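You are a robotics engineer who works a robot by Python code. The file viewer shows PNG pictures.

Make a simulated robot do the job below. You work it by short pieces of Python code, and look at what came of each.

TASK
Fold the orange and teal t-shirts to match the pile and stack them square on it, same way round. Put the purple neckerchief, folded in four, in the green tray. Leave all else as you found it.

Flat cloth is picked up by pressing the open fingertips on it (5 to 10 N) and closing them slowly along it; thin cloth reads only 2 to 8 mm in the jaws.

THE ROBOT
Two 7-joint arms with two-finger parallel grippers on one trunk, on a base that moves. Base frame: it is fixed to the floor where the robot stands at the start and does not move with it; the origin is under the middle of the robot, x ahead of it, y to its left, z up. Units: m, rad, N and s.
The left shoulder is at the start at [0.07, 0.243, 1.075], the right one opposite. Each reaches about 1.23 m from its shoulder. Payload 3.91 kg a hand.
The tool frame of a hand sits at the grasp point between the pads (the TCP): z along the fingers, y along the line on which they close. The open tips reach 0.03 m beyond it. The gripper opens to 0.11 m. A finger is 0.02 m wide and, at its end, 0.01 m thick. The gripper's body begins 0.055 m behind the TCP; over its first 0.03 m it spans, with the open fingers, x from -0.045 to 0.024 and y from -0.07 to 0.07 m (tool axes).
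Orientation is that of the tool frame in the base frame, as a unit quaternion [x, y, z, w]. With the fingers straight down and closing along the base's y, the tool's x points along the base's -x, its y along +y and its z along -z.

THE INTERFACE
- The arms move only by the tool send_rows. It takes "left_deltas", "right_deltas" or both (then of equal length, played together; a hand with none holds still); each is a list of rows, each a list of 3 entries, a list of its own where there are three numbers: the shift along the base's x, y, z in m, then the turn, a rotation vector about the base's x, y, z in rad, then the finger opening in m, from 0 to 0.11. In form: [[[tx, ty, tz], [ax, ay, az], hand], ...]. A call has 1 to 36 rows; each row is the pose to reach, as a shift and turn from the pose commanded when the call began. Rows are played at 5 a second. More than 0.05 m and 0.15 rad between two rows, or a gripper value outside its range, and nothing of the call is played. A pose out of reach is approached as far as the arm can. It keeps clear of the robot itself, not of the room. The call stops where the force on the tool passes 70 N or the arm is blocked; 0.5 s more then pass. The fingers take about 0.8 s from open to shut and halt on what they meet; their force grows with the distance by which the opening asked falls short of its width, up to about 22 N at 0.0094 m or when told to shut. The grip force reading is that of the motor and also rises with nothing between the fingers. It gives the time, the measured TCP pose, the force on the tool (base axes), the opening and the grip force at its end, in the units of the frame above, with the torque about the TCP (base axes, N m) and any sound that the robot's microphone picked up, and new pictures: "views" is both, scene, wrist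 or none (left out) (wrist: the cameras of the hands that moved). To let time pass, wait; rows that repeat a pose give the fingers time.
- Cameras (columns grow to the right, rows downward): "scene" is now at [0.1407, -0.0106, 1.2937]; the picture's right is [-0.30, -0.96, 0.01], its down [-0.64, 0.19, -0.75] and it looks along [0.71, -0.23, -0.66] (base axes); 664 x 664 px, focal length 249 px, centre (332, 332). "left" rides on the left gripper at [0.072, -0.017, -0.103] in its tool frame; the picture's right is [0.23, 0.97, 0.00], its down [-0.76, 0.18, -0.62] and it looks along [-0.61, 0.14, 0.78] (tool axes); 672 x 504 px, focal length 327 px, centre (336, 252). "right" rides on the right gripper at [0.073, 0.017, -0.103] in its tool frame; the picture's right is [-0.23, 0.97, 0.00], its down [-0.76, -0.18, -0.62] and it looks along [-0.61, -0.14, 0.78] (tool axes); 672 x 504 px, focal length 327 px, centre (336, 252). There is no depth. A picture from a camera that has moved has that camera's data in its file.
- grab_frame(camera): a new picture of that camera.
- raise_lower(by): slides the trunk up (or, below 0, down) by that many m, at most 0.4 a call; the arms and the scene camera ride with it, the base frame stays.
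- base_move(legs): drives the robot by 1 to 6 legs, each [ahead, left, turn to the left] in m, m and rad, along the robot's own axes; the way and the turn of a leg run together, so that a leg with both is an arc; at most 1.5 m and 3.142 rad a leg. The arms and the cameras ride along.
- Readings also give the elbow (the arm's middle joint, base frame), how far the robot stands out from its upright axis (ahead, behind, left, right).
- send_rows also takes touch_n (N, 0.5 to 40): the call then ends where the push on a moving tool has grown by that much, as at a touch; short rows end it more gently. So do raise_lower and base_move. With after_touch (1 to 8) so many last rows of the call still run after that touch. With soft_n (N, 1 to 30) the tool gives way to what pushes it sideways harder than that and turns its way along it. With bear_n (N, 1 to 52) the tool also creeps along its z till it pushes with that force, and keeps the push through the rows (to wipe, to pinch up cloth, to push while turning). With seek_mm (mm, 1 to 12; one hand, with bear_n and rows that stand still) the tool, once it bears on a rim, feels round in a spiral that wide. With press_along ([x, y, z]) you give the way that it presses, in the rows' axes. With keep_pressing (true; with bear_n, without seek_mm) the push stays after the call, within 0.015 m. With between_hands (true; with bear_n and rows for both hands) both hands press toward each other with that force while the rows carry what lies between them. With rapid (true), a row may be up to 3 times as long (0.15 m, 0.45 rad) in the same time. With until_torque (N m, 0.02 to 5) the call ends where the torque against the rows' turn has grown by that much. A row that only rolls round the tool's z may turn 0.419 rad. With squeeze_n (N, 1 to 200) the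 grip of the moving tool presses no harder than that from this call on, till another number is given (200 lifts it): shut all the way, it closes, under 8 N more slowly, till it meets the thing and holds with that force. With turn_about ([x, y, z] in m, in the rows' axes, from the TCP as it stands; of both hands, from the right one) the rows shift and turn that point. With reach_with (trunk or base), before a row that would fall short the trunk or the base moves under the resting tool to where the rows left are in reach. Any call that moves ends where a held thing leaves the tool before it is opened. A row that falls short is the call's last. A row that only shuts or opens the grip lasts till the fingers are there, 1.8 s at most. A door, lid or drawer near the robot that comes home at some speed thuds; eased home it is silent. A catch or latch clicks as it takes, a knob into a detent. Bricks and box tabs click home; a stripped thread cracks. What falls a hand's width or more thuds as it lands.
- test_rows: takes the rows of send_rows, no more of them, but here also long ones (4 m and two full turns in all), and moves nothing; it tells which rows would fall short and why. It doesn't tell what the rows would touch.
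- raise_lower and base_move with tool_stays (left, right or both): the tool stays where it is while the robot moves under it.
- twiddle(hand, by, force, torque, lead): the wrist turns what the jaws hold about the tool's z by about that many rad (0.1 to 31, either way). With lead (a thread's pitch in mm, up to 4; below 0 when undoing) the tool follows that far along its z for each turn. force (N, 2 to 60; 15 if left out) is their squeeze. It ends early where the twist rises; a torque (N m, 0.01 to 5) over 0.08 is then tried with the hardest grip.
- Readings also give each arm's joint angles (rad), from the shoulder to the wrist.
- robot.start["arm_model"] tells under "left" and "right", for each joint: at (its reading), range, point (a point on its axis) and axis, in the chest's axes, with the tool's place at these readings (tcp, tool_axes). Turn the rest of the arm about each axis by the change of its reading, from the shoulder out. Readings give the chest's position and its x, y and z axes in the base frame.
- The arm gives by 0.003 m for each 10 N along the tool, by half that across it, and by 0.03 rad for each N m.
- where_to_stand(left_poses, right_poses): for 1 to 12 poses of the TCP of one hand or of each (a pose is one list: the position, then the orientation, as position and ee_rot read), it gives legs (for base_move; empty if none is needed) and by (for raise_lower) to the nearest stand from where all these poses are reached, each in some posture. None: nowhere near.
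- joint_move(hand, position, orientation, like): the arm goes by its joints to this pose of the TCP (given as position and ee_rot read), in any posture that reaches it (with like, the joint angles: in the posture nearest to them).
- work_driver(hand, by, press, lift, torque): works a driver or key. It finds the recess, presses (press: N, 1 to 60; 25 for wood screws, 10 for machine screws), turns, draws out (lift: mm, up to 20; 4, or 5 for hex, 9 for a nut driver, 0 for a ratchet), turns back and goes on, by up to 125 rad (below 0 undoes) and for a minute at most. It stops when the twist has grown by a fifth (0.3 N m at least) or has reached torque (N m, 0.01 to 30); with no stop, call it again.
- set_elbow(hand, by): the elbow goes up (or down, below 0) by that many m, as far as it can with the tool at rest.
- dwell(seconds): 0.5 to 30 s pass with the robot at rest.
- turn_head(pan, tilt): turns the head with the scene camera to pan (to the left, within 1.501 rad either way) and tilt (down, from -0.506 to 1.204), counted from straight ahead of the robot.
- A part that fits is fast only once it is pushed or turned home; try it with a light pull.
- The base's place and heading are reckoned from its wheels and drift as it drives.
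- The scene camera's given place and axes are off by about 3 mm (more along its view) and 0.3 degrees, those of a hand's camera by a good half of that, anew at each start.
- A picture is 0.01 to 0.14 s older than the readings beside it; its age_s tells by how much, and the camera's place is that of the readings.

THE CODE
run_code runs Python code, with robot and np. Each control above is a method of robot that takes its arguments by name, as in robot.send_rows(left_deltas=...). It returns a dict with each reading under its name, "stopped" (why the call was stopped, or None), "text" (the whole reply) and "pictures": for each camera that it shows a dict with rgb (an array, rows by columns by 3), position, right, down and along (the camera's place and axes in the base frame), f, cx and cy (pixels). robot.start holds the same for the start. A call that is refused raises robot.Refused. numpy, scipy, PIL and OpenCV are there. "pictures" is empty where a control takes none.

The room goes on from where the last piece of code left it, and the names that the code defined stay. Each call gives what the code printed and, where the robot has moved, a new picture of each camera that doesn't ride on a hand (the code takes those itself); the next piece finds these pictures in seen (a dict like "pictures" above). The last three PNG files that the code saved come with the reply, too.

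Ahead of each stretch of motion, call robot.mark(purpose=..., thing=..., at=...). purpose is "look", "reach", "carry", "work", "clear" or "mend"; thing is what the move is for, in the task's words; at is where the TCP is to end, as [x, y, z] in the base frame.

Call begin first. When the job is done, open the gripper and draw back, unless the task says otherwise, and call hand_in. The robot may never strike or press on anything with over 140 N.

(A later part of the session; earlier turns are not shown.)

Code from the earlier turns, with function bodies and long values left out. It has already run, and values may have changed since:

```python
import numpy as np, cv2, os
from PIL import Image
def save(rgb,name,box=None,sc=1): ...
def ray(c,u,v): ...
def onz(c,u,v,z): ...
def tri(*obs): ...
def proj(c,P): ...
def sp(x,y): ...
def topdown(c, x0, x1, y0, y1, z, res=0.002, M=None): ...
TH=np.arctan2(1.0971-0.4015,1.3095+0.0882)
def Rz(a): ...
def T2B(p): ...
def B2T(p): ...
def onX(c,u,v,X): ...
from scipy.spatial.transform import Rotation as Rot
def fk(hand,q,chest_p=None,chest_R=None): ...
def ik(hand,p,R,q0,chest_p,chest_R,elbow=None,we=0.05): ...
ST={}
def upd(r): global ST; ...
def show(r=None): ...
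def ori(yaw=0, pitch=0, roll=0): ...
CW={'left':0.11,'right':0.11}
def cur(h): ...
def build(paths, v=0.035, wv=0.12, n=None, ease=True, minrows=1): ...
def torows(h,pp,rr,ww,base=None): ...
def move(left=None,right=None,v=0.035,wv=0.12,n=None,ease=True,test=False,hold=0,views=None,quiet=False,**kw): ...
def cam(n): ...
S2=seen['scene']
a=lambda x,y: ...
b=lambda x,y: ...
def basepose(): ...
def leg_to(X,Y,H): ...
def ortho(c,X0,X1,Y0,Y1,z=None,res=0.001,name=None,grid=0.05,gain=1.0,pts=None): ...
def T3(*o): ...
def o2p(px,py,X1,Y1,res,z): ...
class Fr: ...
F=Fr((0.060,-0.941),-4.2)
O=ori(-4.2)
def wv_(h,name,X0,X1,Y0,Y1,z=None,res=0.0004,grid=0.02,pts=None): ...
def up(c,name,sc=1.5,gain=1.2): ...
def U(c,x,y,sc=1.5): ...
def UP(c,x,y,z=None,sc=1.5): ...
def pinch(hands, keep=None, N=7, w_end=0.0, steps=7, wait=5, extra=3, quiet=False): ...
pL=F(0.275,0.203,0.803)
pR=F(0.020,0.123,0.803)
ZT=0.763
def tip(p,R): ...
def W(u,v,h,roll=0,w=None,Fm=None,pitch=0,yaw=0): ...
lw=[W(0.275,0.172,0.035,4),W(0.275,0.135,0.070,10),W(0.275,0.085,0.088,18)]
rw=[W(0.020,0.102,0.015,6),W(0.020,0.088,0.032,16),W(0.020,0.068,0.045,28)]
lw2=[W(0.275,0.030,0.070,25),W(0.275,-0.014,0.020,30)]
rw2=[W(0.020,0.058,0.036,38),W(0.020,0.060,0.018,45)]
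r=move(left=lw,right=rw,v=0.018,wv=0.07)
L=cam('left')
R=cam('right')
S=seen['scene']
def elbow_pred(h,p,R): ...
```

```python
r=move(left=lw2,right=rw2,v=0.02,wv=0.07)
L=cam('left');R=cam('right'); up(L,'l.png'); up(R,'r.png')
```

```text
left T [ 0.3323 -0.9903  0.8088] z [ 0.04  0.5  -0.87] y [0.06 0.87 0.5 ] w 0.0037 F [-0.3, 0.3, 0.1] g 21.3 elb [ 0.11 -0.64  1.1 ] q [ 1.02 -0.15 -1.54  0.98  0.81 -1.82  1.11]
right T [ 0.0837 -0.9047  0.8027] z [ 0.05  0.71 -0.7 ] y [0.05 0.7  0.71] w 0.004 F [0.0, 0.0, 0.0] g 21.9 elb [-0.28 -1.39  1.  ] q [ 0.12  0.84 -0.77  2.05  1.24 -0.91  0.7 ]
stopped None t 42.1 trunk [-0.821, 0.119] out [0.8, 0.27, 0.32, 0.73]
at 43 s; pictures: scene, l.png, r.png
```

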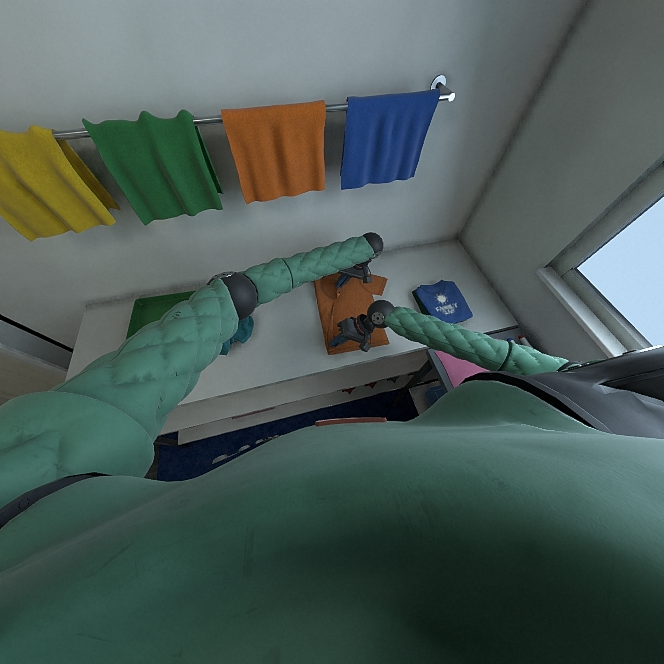

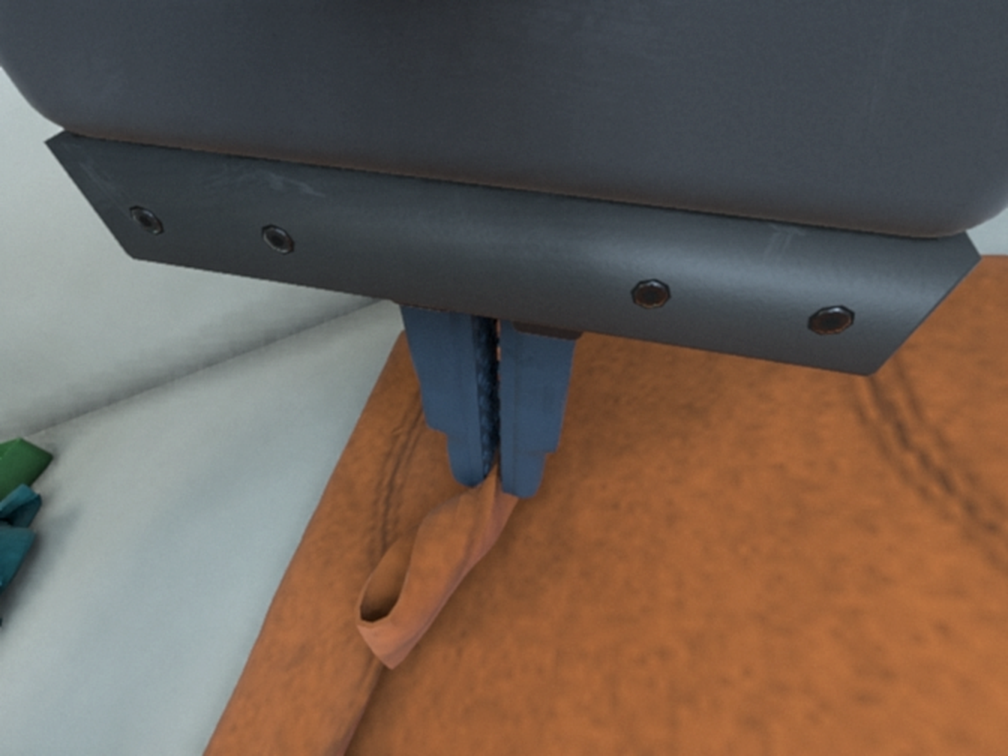

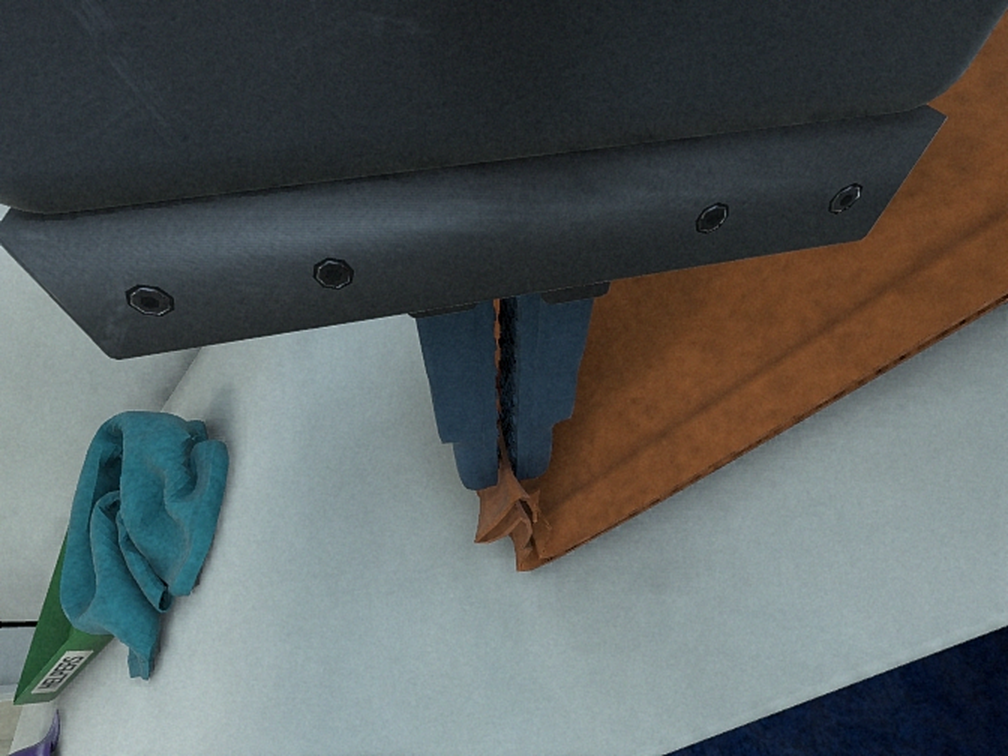

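```python
for n,c,xy in[('fold',L,(402,333)),('fold',L,(272,605)),('fold',L,(205,750)),('hemfold',R,(518,570))]:
    p=UP(c,*xy,z=ZT+0.005); print(n,p,F.inv(p))
ortho(seen['scene'],0,0.5,-1.25,-0.7,res=0.0007,name='a.png',gain=1.4)
```

```text
fold [ 0.441  -0.8809  0.768 ] [0.3756 0.0878]
fold [ 0.2963 -0.8744  0.768 ] [0.2307 0.0837]
fold [ 0.2526 -0.8736  0.768 ] [0.1871 0.0814]
hemfold [ 0.059  -0.8655  0.768 ] [-0.0065  0.0752]
at 43 s; pictures: a.png
```

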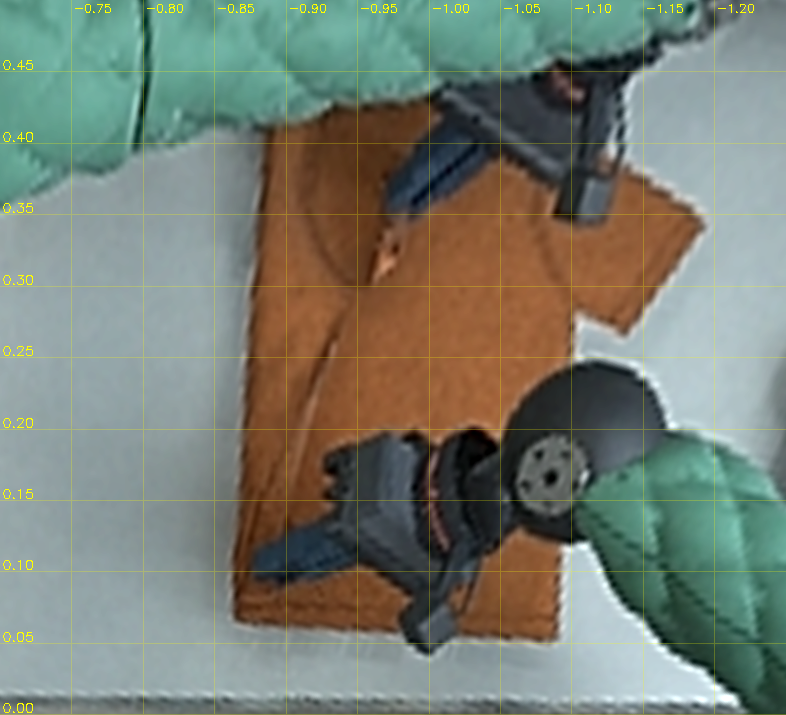

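```python
lw=[W(0.275,-0.016,0.024,28,0.032),W(0.275,-0.045,0.024,18,0.036),W(0.275,-0.080,0.040,6,0.036),W(0.27,-0.10,0.10,0,0.036)]
rw=[W(0.020,0.060,0.024,43,0.030),W(0.020,0.030,0.022,30,0.034),W(0.020,-0.005,0.030,15,0.036),W(0.020,-0.06,0.09,0,0.036)]
robot.mark(purpose="clear",thing="orange t-shirt",at=list(T2B(lw[-1][0])))
r=move(left=lw[:1],right=rw[:1],n=3,quiet=True)
r=move(left=lw[1:],right=rw[1:],v=0.02,wv=0.08)
L=cam('left');R=cam('right'); up(L,'l.png'); up(R,'r.png')
```

```text
left T [ 0.3214 -1.0607  0.8924] z [-0.  0. -1.] y [0.07 1.   0.  ] w 0.0352 F [0.0, 0.2, 0.2] g 0.0 elb [ 0.11 -0.6   1.09] q [ 0.99 -0.07 -1.33  1.22  0.93 -1.6   1.14]
right T [ 0.075  -1.0021  0.883 ] z [ 0.01 -0.   -1.  ] y [ 0.08  1.   -0.  ] w 0.0343 F [0.0, 0.0, -0.4] g 0.0 elb [-0.2  -1.42  1.06] q [ 0.37  0.92 -0.9   2.26  0.83 -1.65  1.13]
stopped None t 47.4 trunk [-0.821, 0.119] out [0.79, 0.27, 0.31, 0.75]
at 47 s; pictures: scene, l.png, r.png
```

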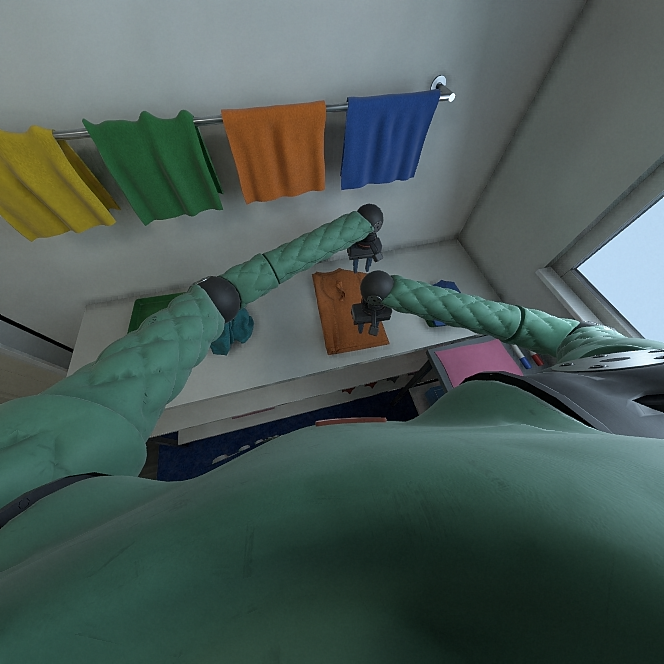

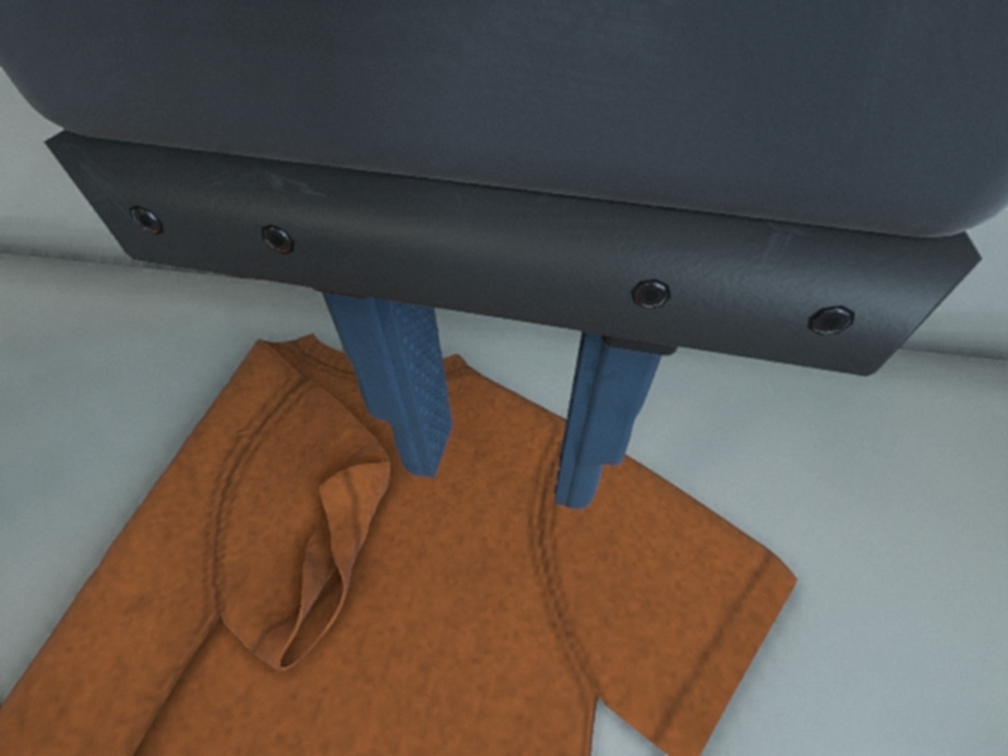

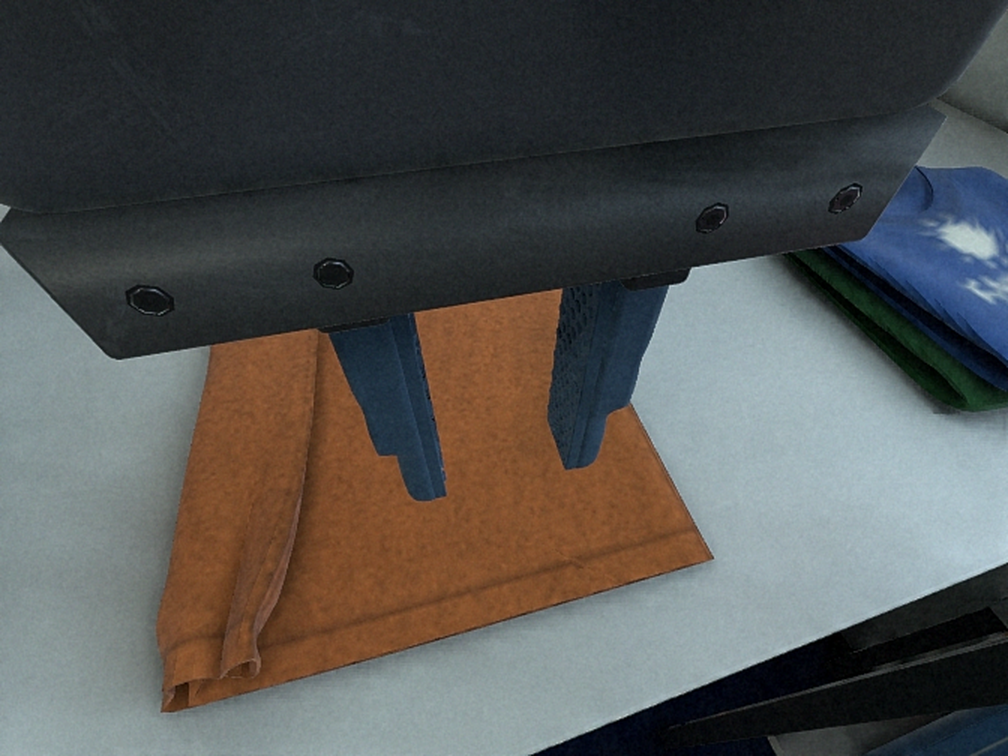

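```python
ortho(L,0.2,0.48,-1.22,-0.85,z=ZT+0.008,res=0.0004,name='a.png',grid=0.02,gain=1.3)
ortho(R,0.03,0.25,-1.12,-0.84,z=ZT+0.006,res=0.0003,name='b.png',grid=0.02,gain=1.5)
ortho(seen['scene'],0,0.5,-1.25,-0.7,res=0.0007,name='c.png',gain=1.4)
```

```text
at 47 s; pictures: a.png, b.png, c.png
```

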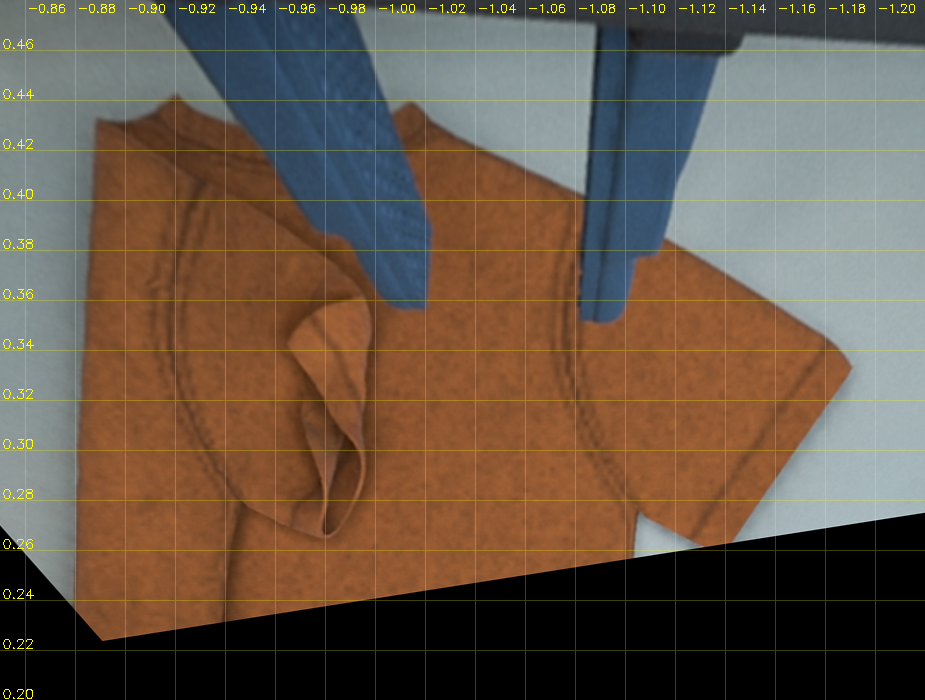

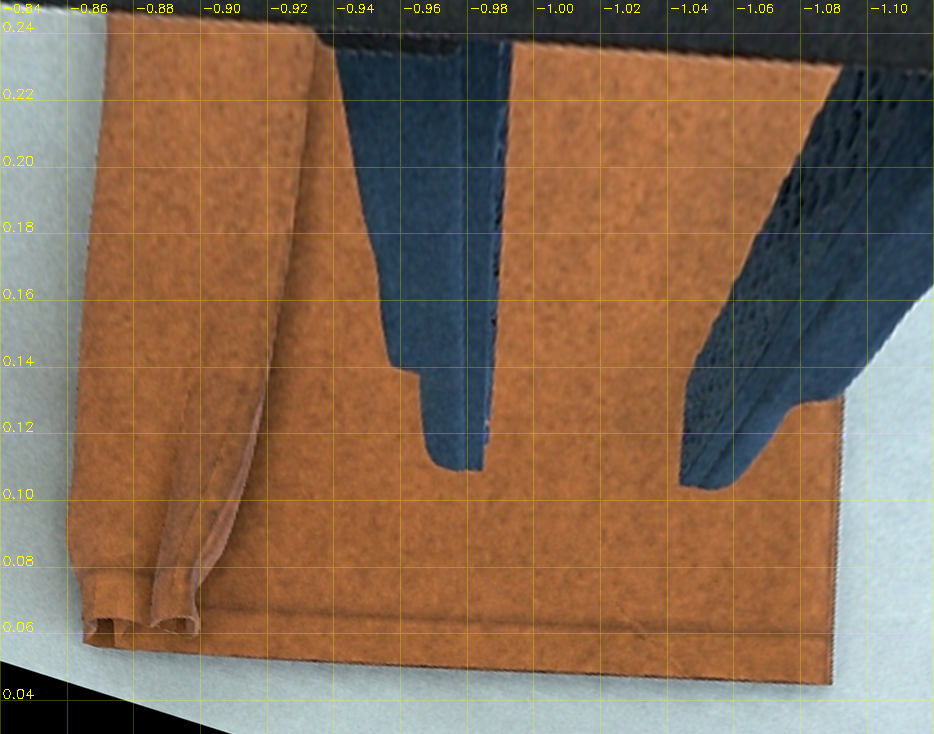

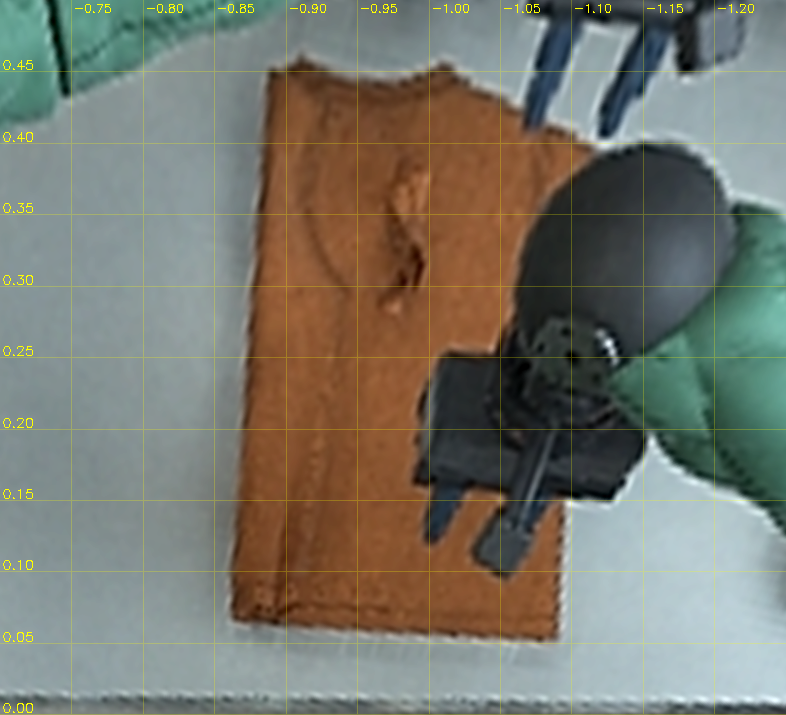

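```python
robot.mark(purpose="work",thing="orange t-shirt",at=list(T2B([0.335,-1.03,0.80])))
lw=[([0.34,-0.97,0.85],O,0.01),([0.340,-0.946,0.815],O,0.0),([0.340,-0.947,0.8005],O,0.0)]
rw=[([0.08,-0.90,0.85],O,0.01),([0.080,-0.869,0.818],O,0.0),([0.080,-0.870,0.8035],O,0.0)]
r=move(left=lw,right=rw,v=0.025)
L=cam('left');R=cam('right'); up(L,'l0.png',1); up(R,'r0.png',1)
r=move(left=[([0.334,-1.03,0.8005],O,0.0)],right=[([0.077,-0.925,0.8025],O,0.0)],v=0.012)
L=cam('left');R=cam('right'); up(L,'l.png'); up(R,'r.png')
save(np.hstack([np.array(Image.open('l0.png')),np.array(Image.open('r0.png'))]),'a.png')
```

```text
left T [ 0.3405 -0.9466  0.8009] z [ 0. -0. -1.] y [ 0.07  1.   -0.  ] w 0.0 F [0.1, 0.1, 0.5] g 17.0 elb [ 0.09 -0.51  1.05] q [ 0.92  0.1  -1.35  1.26  0.91 -1.49  1.06]
right T [ 0.0804 -0.8706  0.8035] z [-0. -0. -1.] y [ 0.07  1.   -0.  ] w 0.0 F [-0.2, 0.1, 0.6] g 17.2 elb [-0.16 -1.31  0.97] q [ 0.39  0.65 -1.05  2.1   0.66 -1.69  1.2 ]
stopped None t 49.4 trunk [-0.821, 0.119] out [0.81, 0.27, 0.34, 0.64]
left T [ 0.3339 -1.0298  0.7999] z [-0. -0. -1.] y [ 0.07  1.   -0.  ] w 0.0 F [-0.1, 0.2, -0.1] g 17.0 elb [ 0.09 -0.59  1.06] q [ 0.93 -0.05 -1.36  1.12  0.89 -1.47  1.07]
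right T [ 0.0777 -0.9245  0.8029] z [-0. -0. -1.] y [ 0.07  1.   -0.  ] w 0.0 F [0.0, 0.2, 0.2] g 17.3 elb [-0.18 -1.35  0.99] q [ 0.36  0.74 -1.01  2.12  0.69 -1.64  1.15]
stopped None t 51.7 trunk [-0.821, 0.119] out [0.81, 0.27, 0.31, 0.68]
at 52 s; pictures: scene, l.png, r.png, a.png
```

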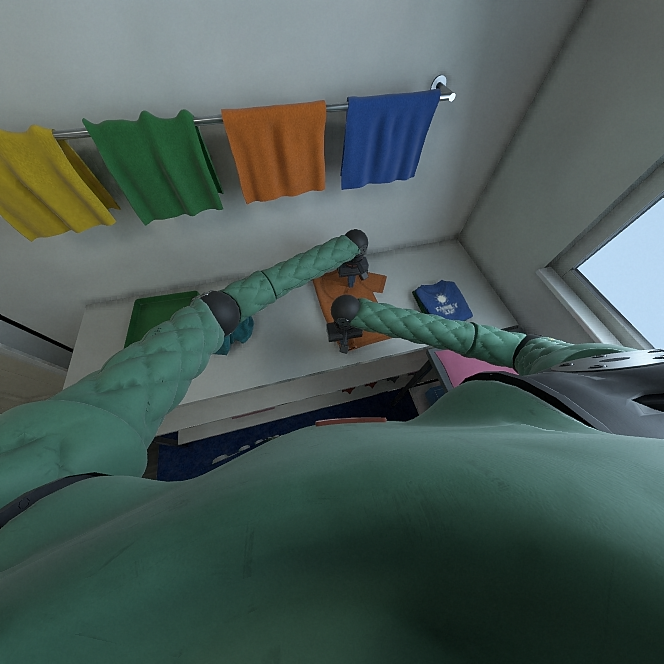

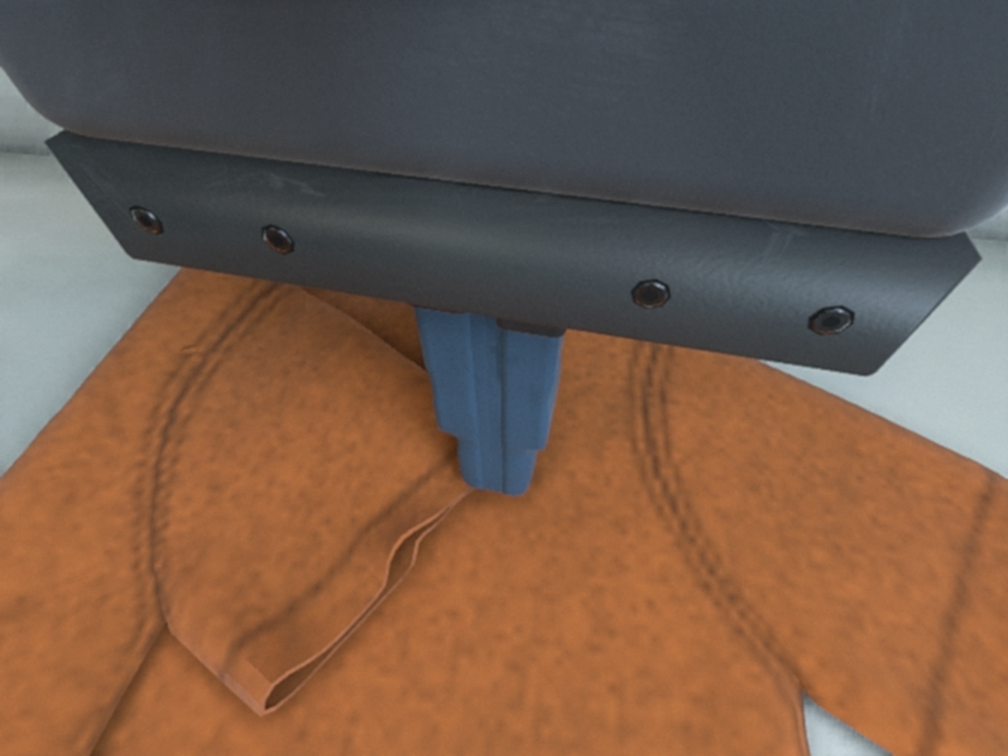

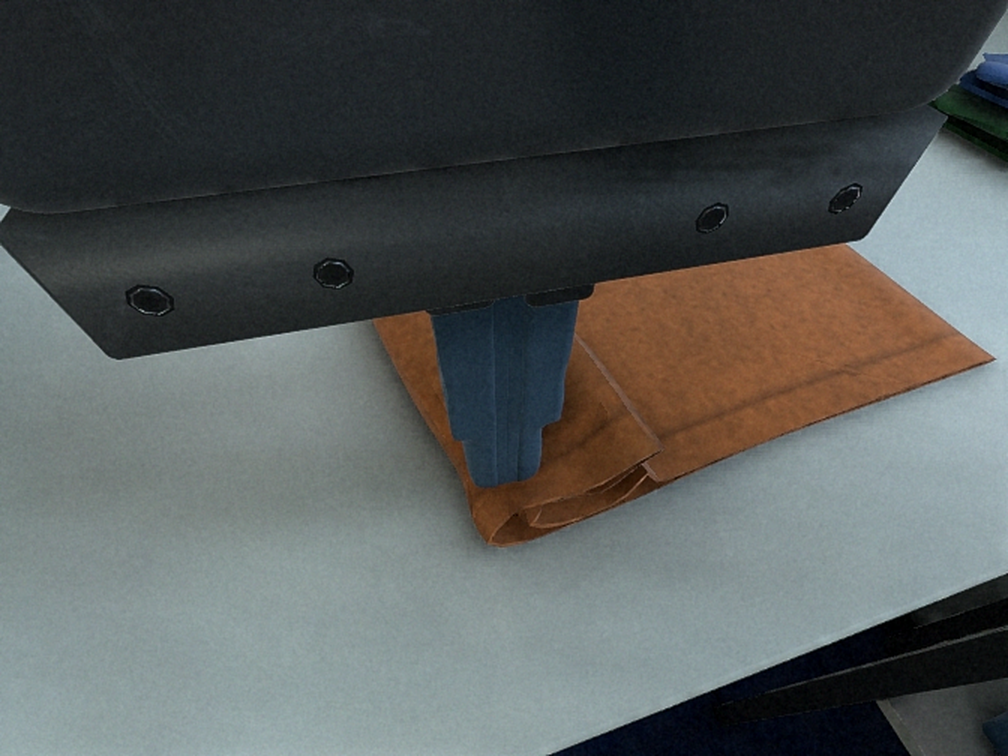

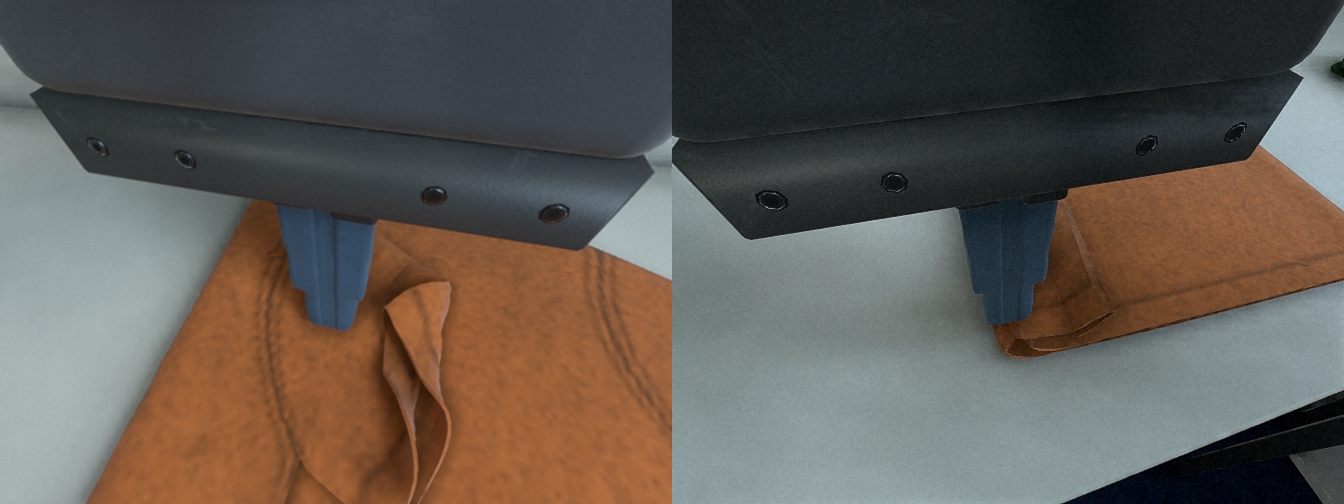

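```python
ortho(R,0.02,0.25,-1.18,-0.84,z=ZT+0.004,res=0.0003,name='b.png',grid=0.02,gain=1.5)
ortho(seen['scene'],0,0.5,-1.25,-0.7,res=0.0007,name='c.png',gain=1.4)
```

```text
at 52 s; pictures: b.png, c.png
```

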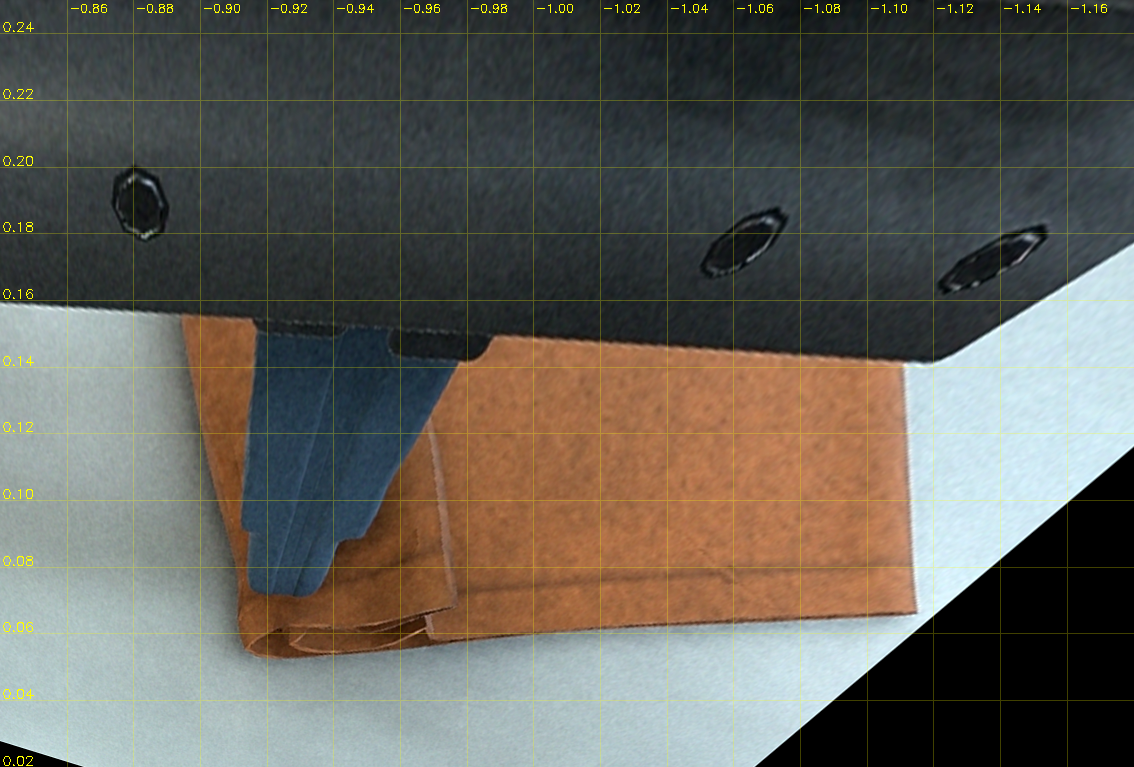

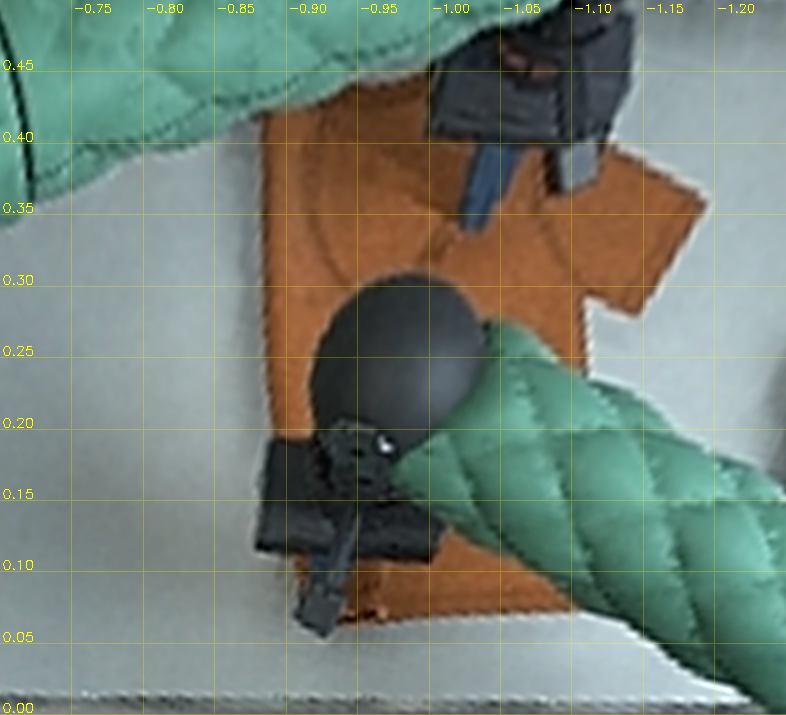

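```python
robot.mark(purpose="mend",thing="orange t-shirt",at=list(T2B([0.080,-0.875,0.802])))
r=move(left=[([0.30,-1.02,0.85],O,0.02)],right=[([0.079,-0.876,0.8015],O,0.0)],v=0.012)
R=cam('right'); up(R,'r.png')
ortho(R,0.02,0.25,-1.14,-0.80,z=ZT+0.004,res=0.0003,name='b.png',grid=0.02,gain=1.5)
ortho(cam('scene'),0,0.5,-1.25,-0.7,res=0.0007,name='c.png',gain=1.4)
```

```text
left T [ 0.2998 -1.0203  0.8507] z [ 0.  0. -1.] y [0.08 1.   0.  ] w 0.0209 F [0.0, 0.1, 0.0] g 0.0 elb [ 0.1  -0.56  1.06] q [ 0.93  0.01 -1.35  1.3   0.9  -1.58  1.15]
right T [ 0.0788 -0.8757  0.8013] z [ 0. -0. -1.] y [ 0.08  1.   -0.  ] w 0.0 F [-0.2, 0.2, -0.1] g 17.5 elb [-0.17 -1.31  0.97] q [ 0.38  0.65 -1.04  2.1   0.64 -1.68  1.2 ]
stopped None t 53.6 trunk [-0.821, 0.119] out [0.77, 0.27, 0.31, 0.64]
at 54 s; pictures: scene, r.png, b.png, c.png
```

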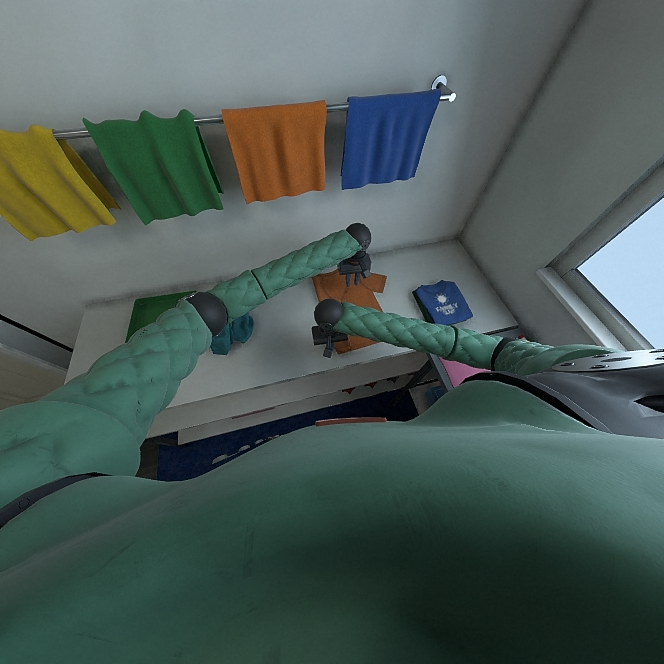

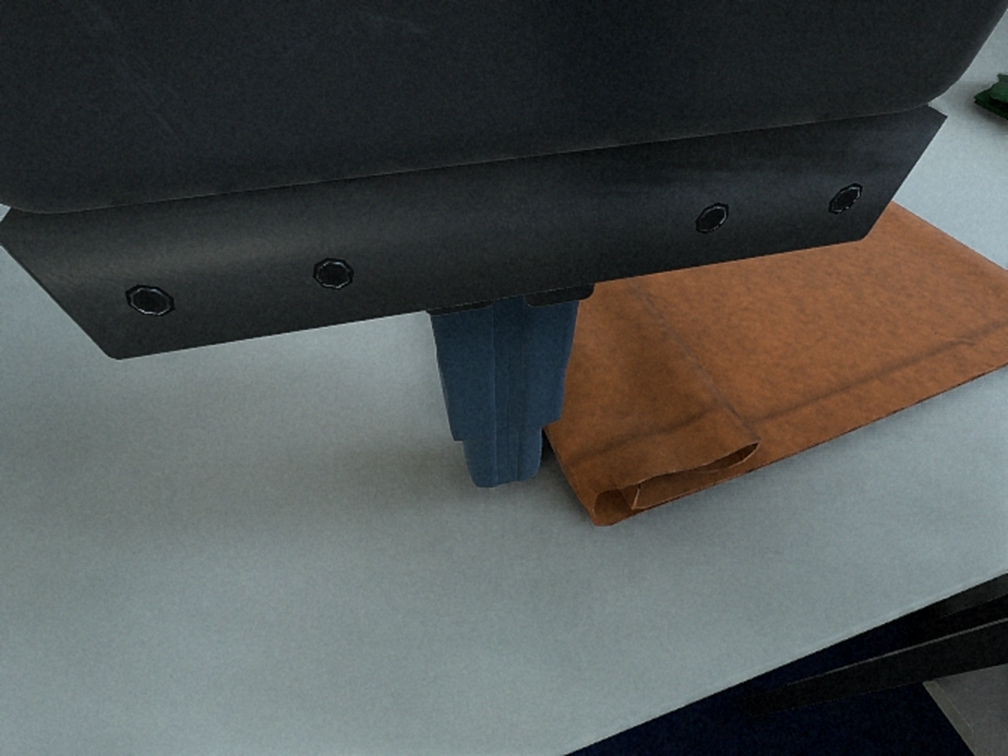

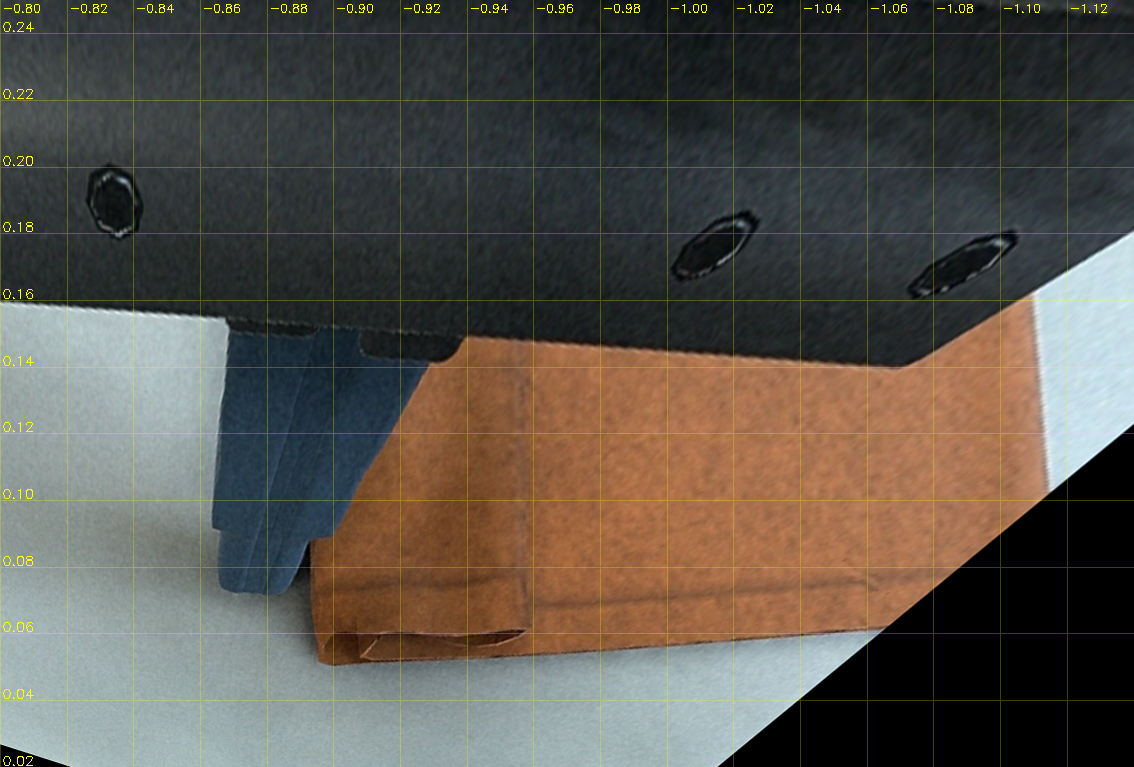

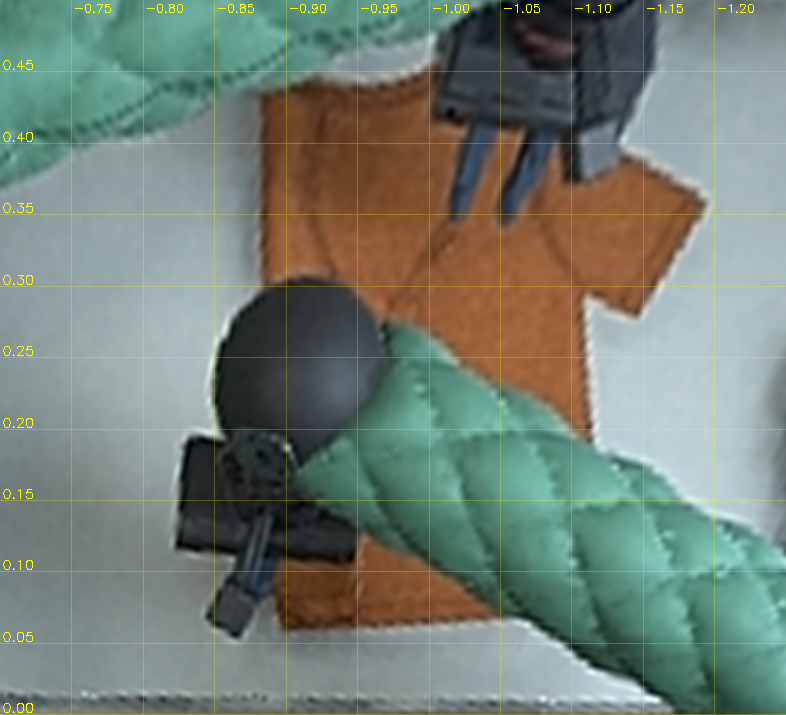

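```python
L=cam('left')
ortho(L,0.2,0.48,-1.22,-0.85,z=ZT+0.003,res=0.0004,name='a.png',grid=0.02,gain=1.3)
```

```text
at 54 s; pictures: a.png
```

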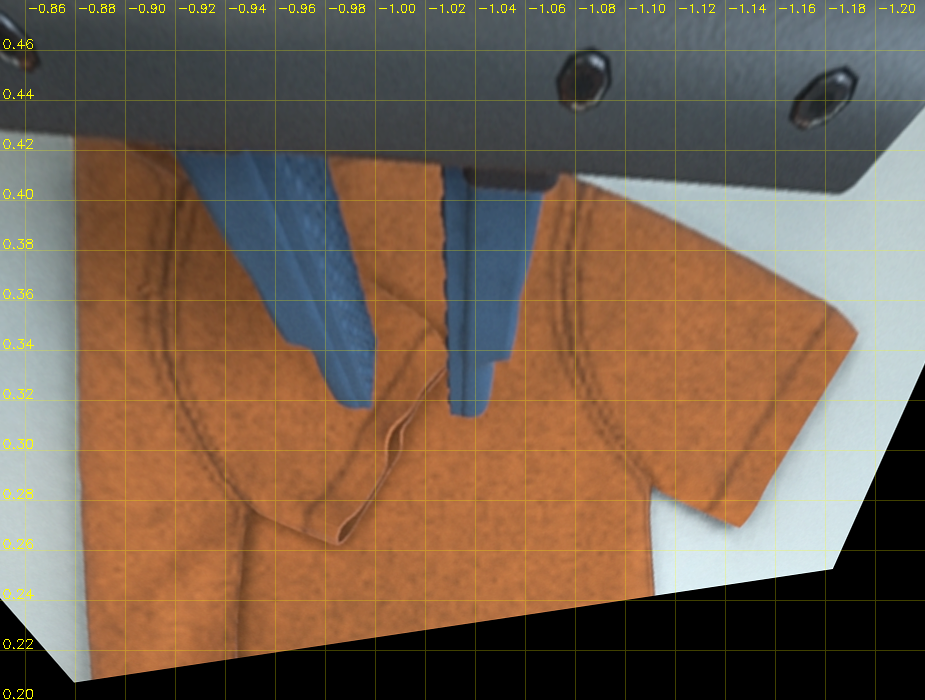

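```python
F=Fr((0.057,-0.969),2.2); O=ori(2.2)
pR=F(0.270,-0.206,0.815); pL=F(0.028,-0.128,0.815)
rw=[([0.075,-0.90,0.86],O,0.01),([0.10,-1.12,0.89],O,0.03),([0.27,-1.18,0.87],O,0.03),(pR,O,0.030)]
lw=[([0.30,-0.97,0.87],O,0.028),([0.24,-0.87,0.89],O,0.028),([0.09,-0.95,0.87],O,0.028),(pL,O,0.028)]
move(left=lw,right=rw,test=True)
robot.mark(purpose="reach",thing="orange t-shirt",at=list(T2B(pR)))
r=move(left=lw,right=rw,v=0.038)
L=cam('left');R=cam('right')
ortho(R,0.24,0.44,-1.26,-1.0,z=ZT+0.002,res=0.0003,name='a.png',grid=0.02,gain=1.4)
ortho(L,0.02,0.2,-1.2,-0.88,z=ZT+0.002,res=0.0003,name='b.png',grid=0.02,gain=1.3)
```

```text
21 every row is in reach
left T [ 0.0898 -1.0958  0.8151] z [-0.    0.01 -1.  ] y [-0.04  1.    0.01] w 0.0279 F [0.4, 0.2, 0.3] g 0.2 elb [ 0.03 -0.59  0.99] q [ 0.76 -0.06 -1.47  1.53  0.75 -1.66  1.56]
right T [ 0.3347 -1.1643  0.8137] z [ 0.  0. -1.] y [-0.04  1.    0.  ] w 0.0286 F [0.3, 0.1, 0.3] g 0.0 elb [-0.11 -1.39  1.07] q [ 0.61  0.84 -0.87  1.58  0.98 -1.47  0.5 ]
stopped None t 58.1 trunk [-0.821, 0.119] out [0.81, 0.27, 0.31, 0.73]
at 58 s; pictures: scene, a.png, b.png
```

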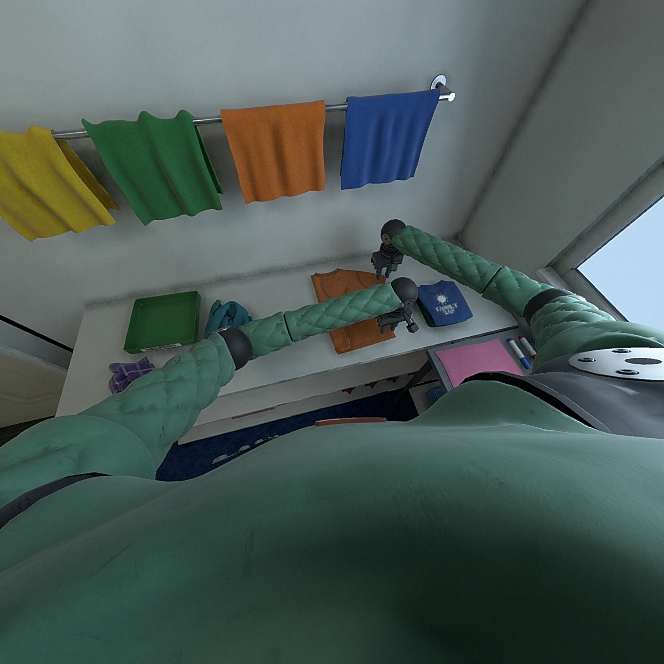

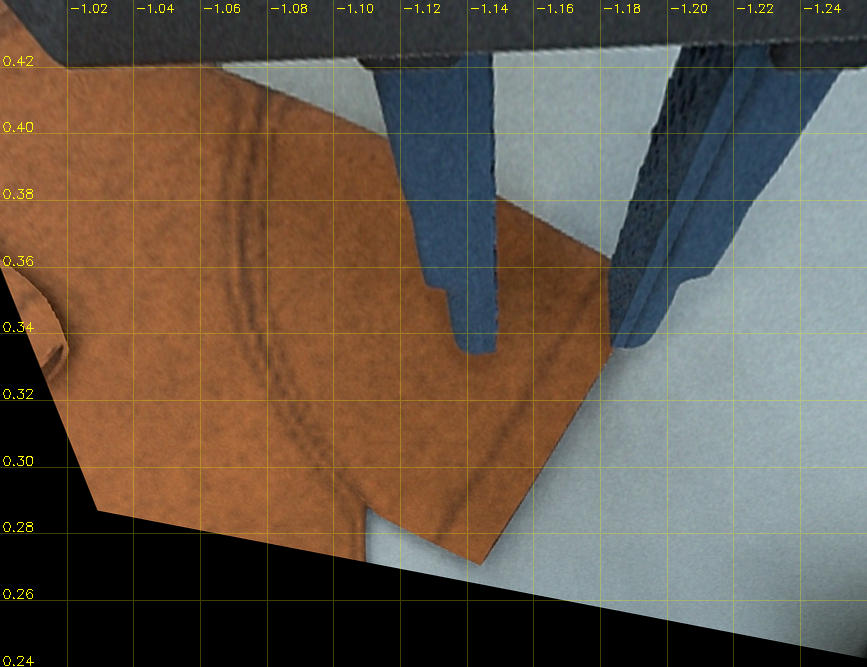

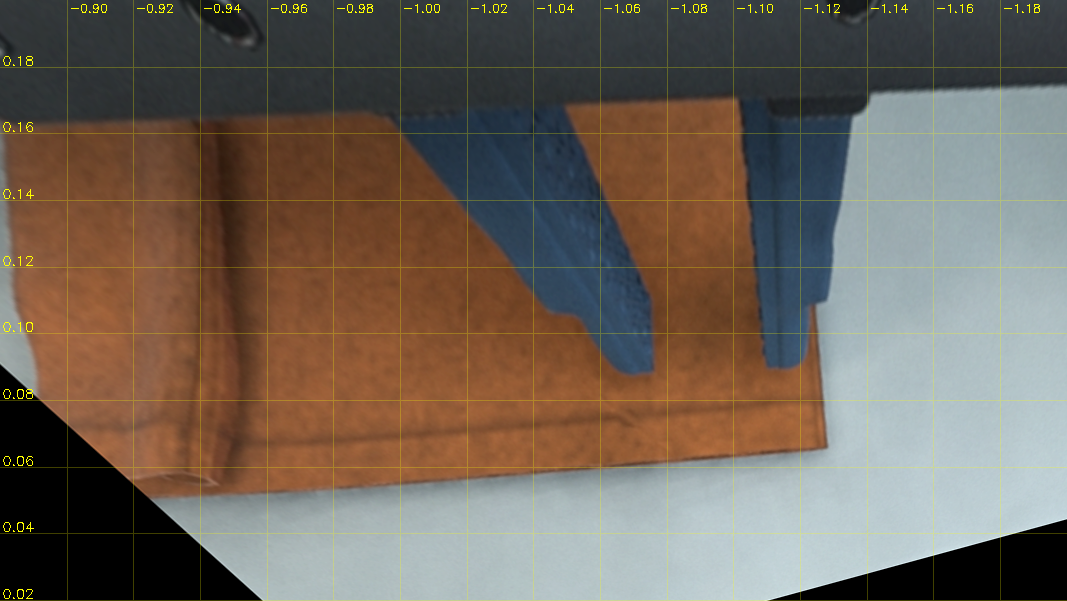

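```python
ZT=0.761
F=Fr((0.054,-0.980),4.0); O=ori(4.0)
print(F.inv([0.335,-1.165]))
pR=F(0.267,-0.204,0.798); pL=F(0.028,-0.128,0.798)
r=move(left=[(pL,O,0.028)],right=[(pR,O,0.030)],v=0.012,quiet=True)
robot.mark(purpose="work",thing="orange t-shirt",at=list(T2B(F(0.267,0.016,0.81))))
r=pinch(['left','right'],{'left':1,'right':1},steps=6,wait=3,extra=2)
L=cam('left');R=cam('right'); up(L,'l.png',1); up(R,'r.png',1)
print(F.inv(cur('left')[0]),F.inv(cur('right')[0]))
```

```text
[ 0.2674 -0.2042]

left T [ 0.0902 -1.0945  0.7918] z [ 0.   -0.01 -1.  ] y [-0.07  1.   -0.01] w 0.0055 F [-0.3, -0.7, 6.4] g 5.2 elb [ 0.02 -0.59  0.98] q [ 0.74 -0.06 -1.47  1.5   0.72 -1.62  1.56]
right T [ 0.3339 -1.1536  0.7938] z [ 0. -0. -1.] y [-0.07  1.   -0.  ] w 0.002 F [1.0, -0.4, 7.0] g 22.2 elb [-0.11 -1.38  1.06] q [ 0.6   0.81 -0.88  1.56  0.96 -1.45  0.48]
stopped None t 66.3 trunk [-0.821, 0.119] out [0.81, 0.27, 0.31, 0.72]
[ 0.0281 -0.1168] [ 0.2671 -0.1927]
at 66 s; pictures: scene, l.png, r.png
```

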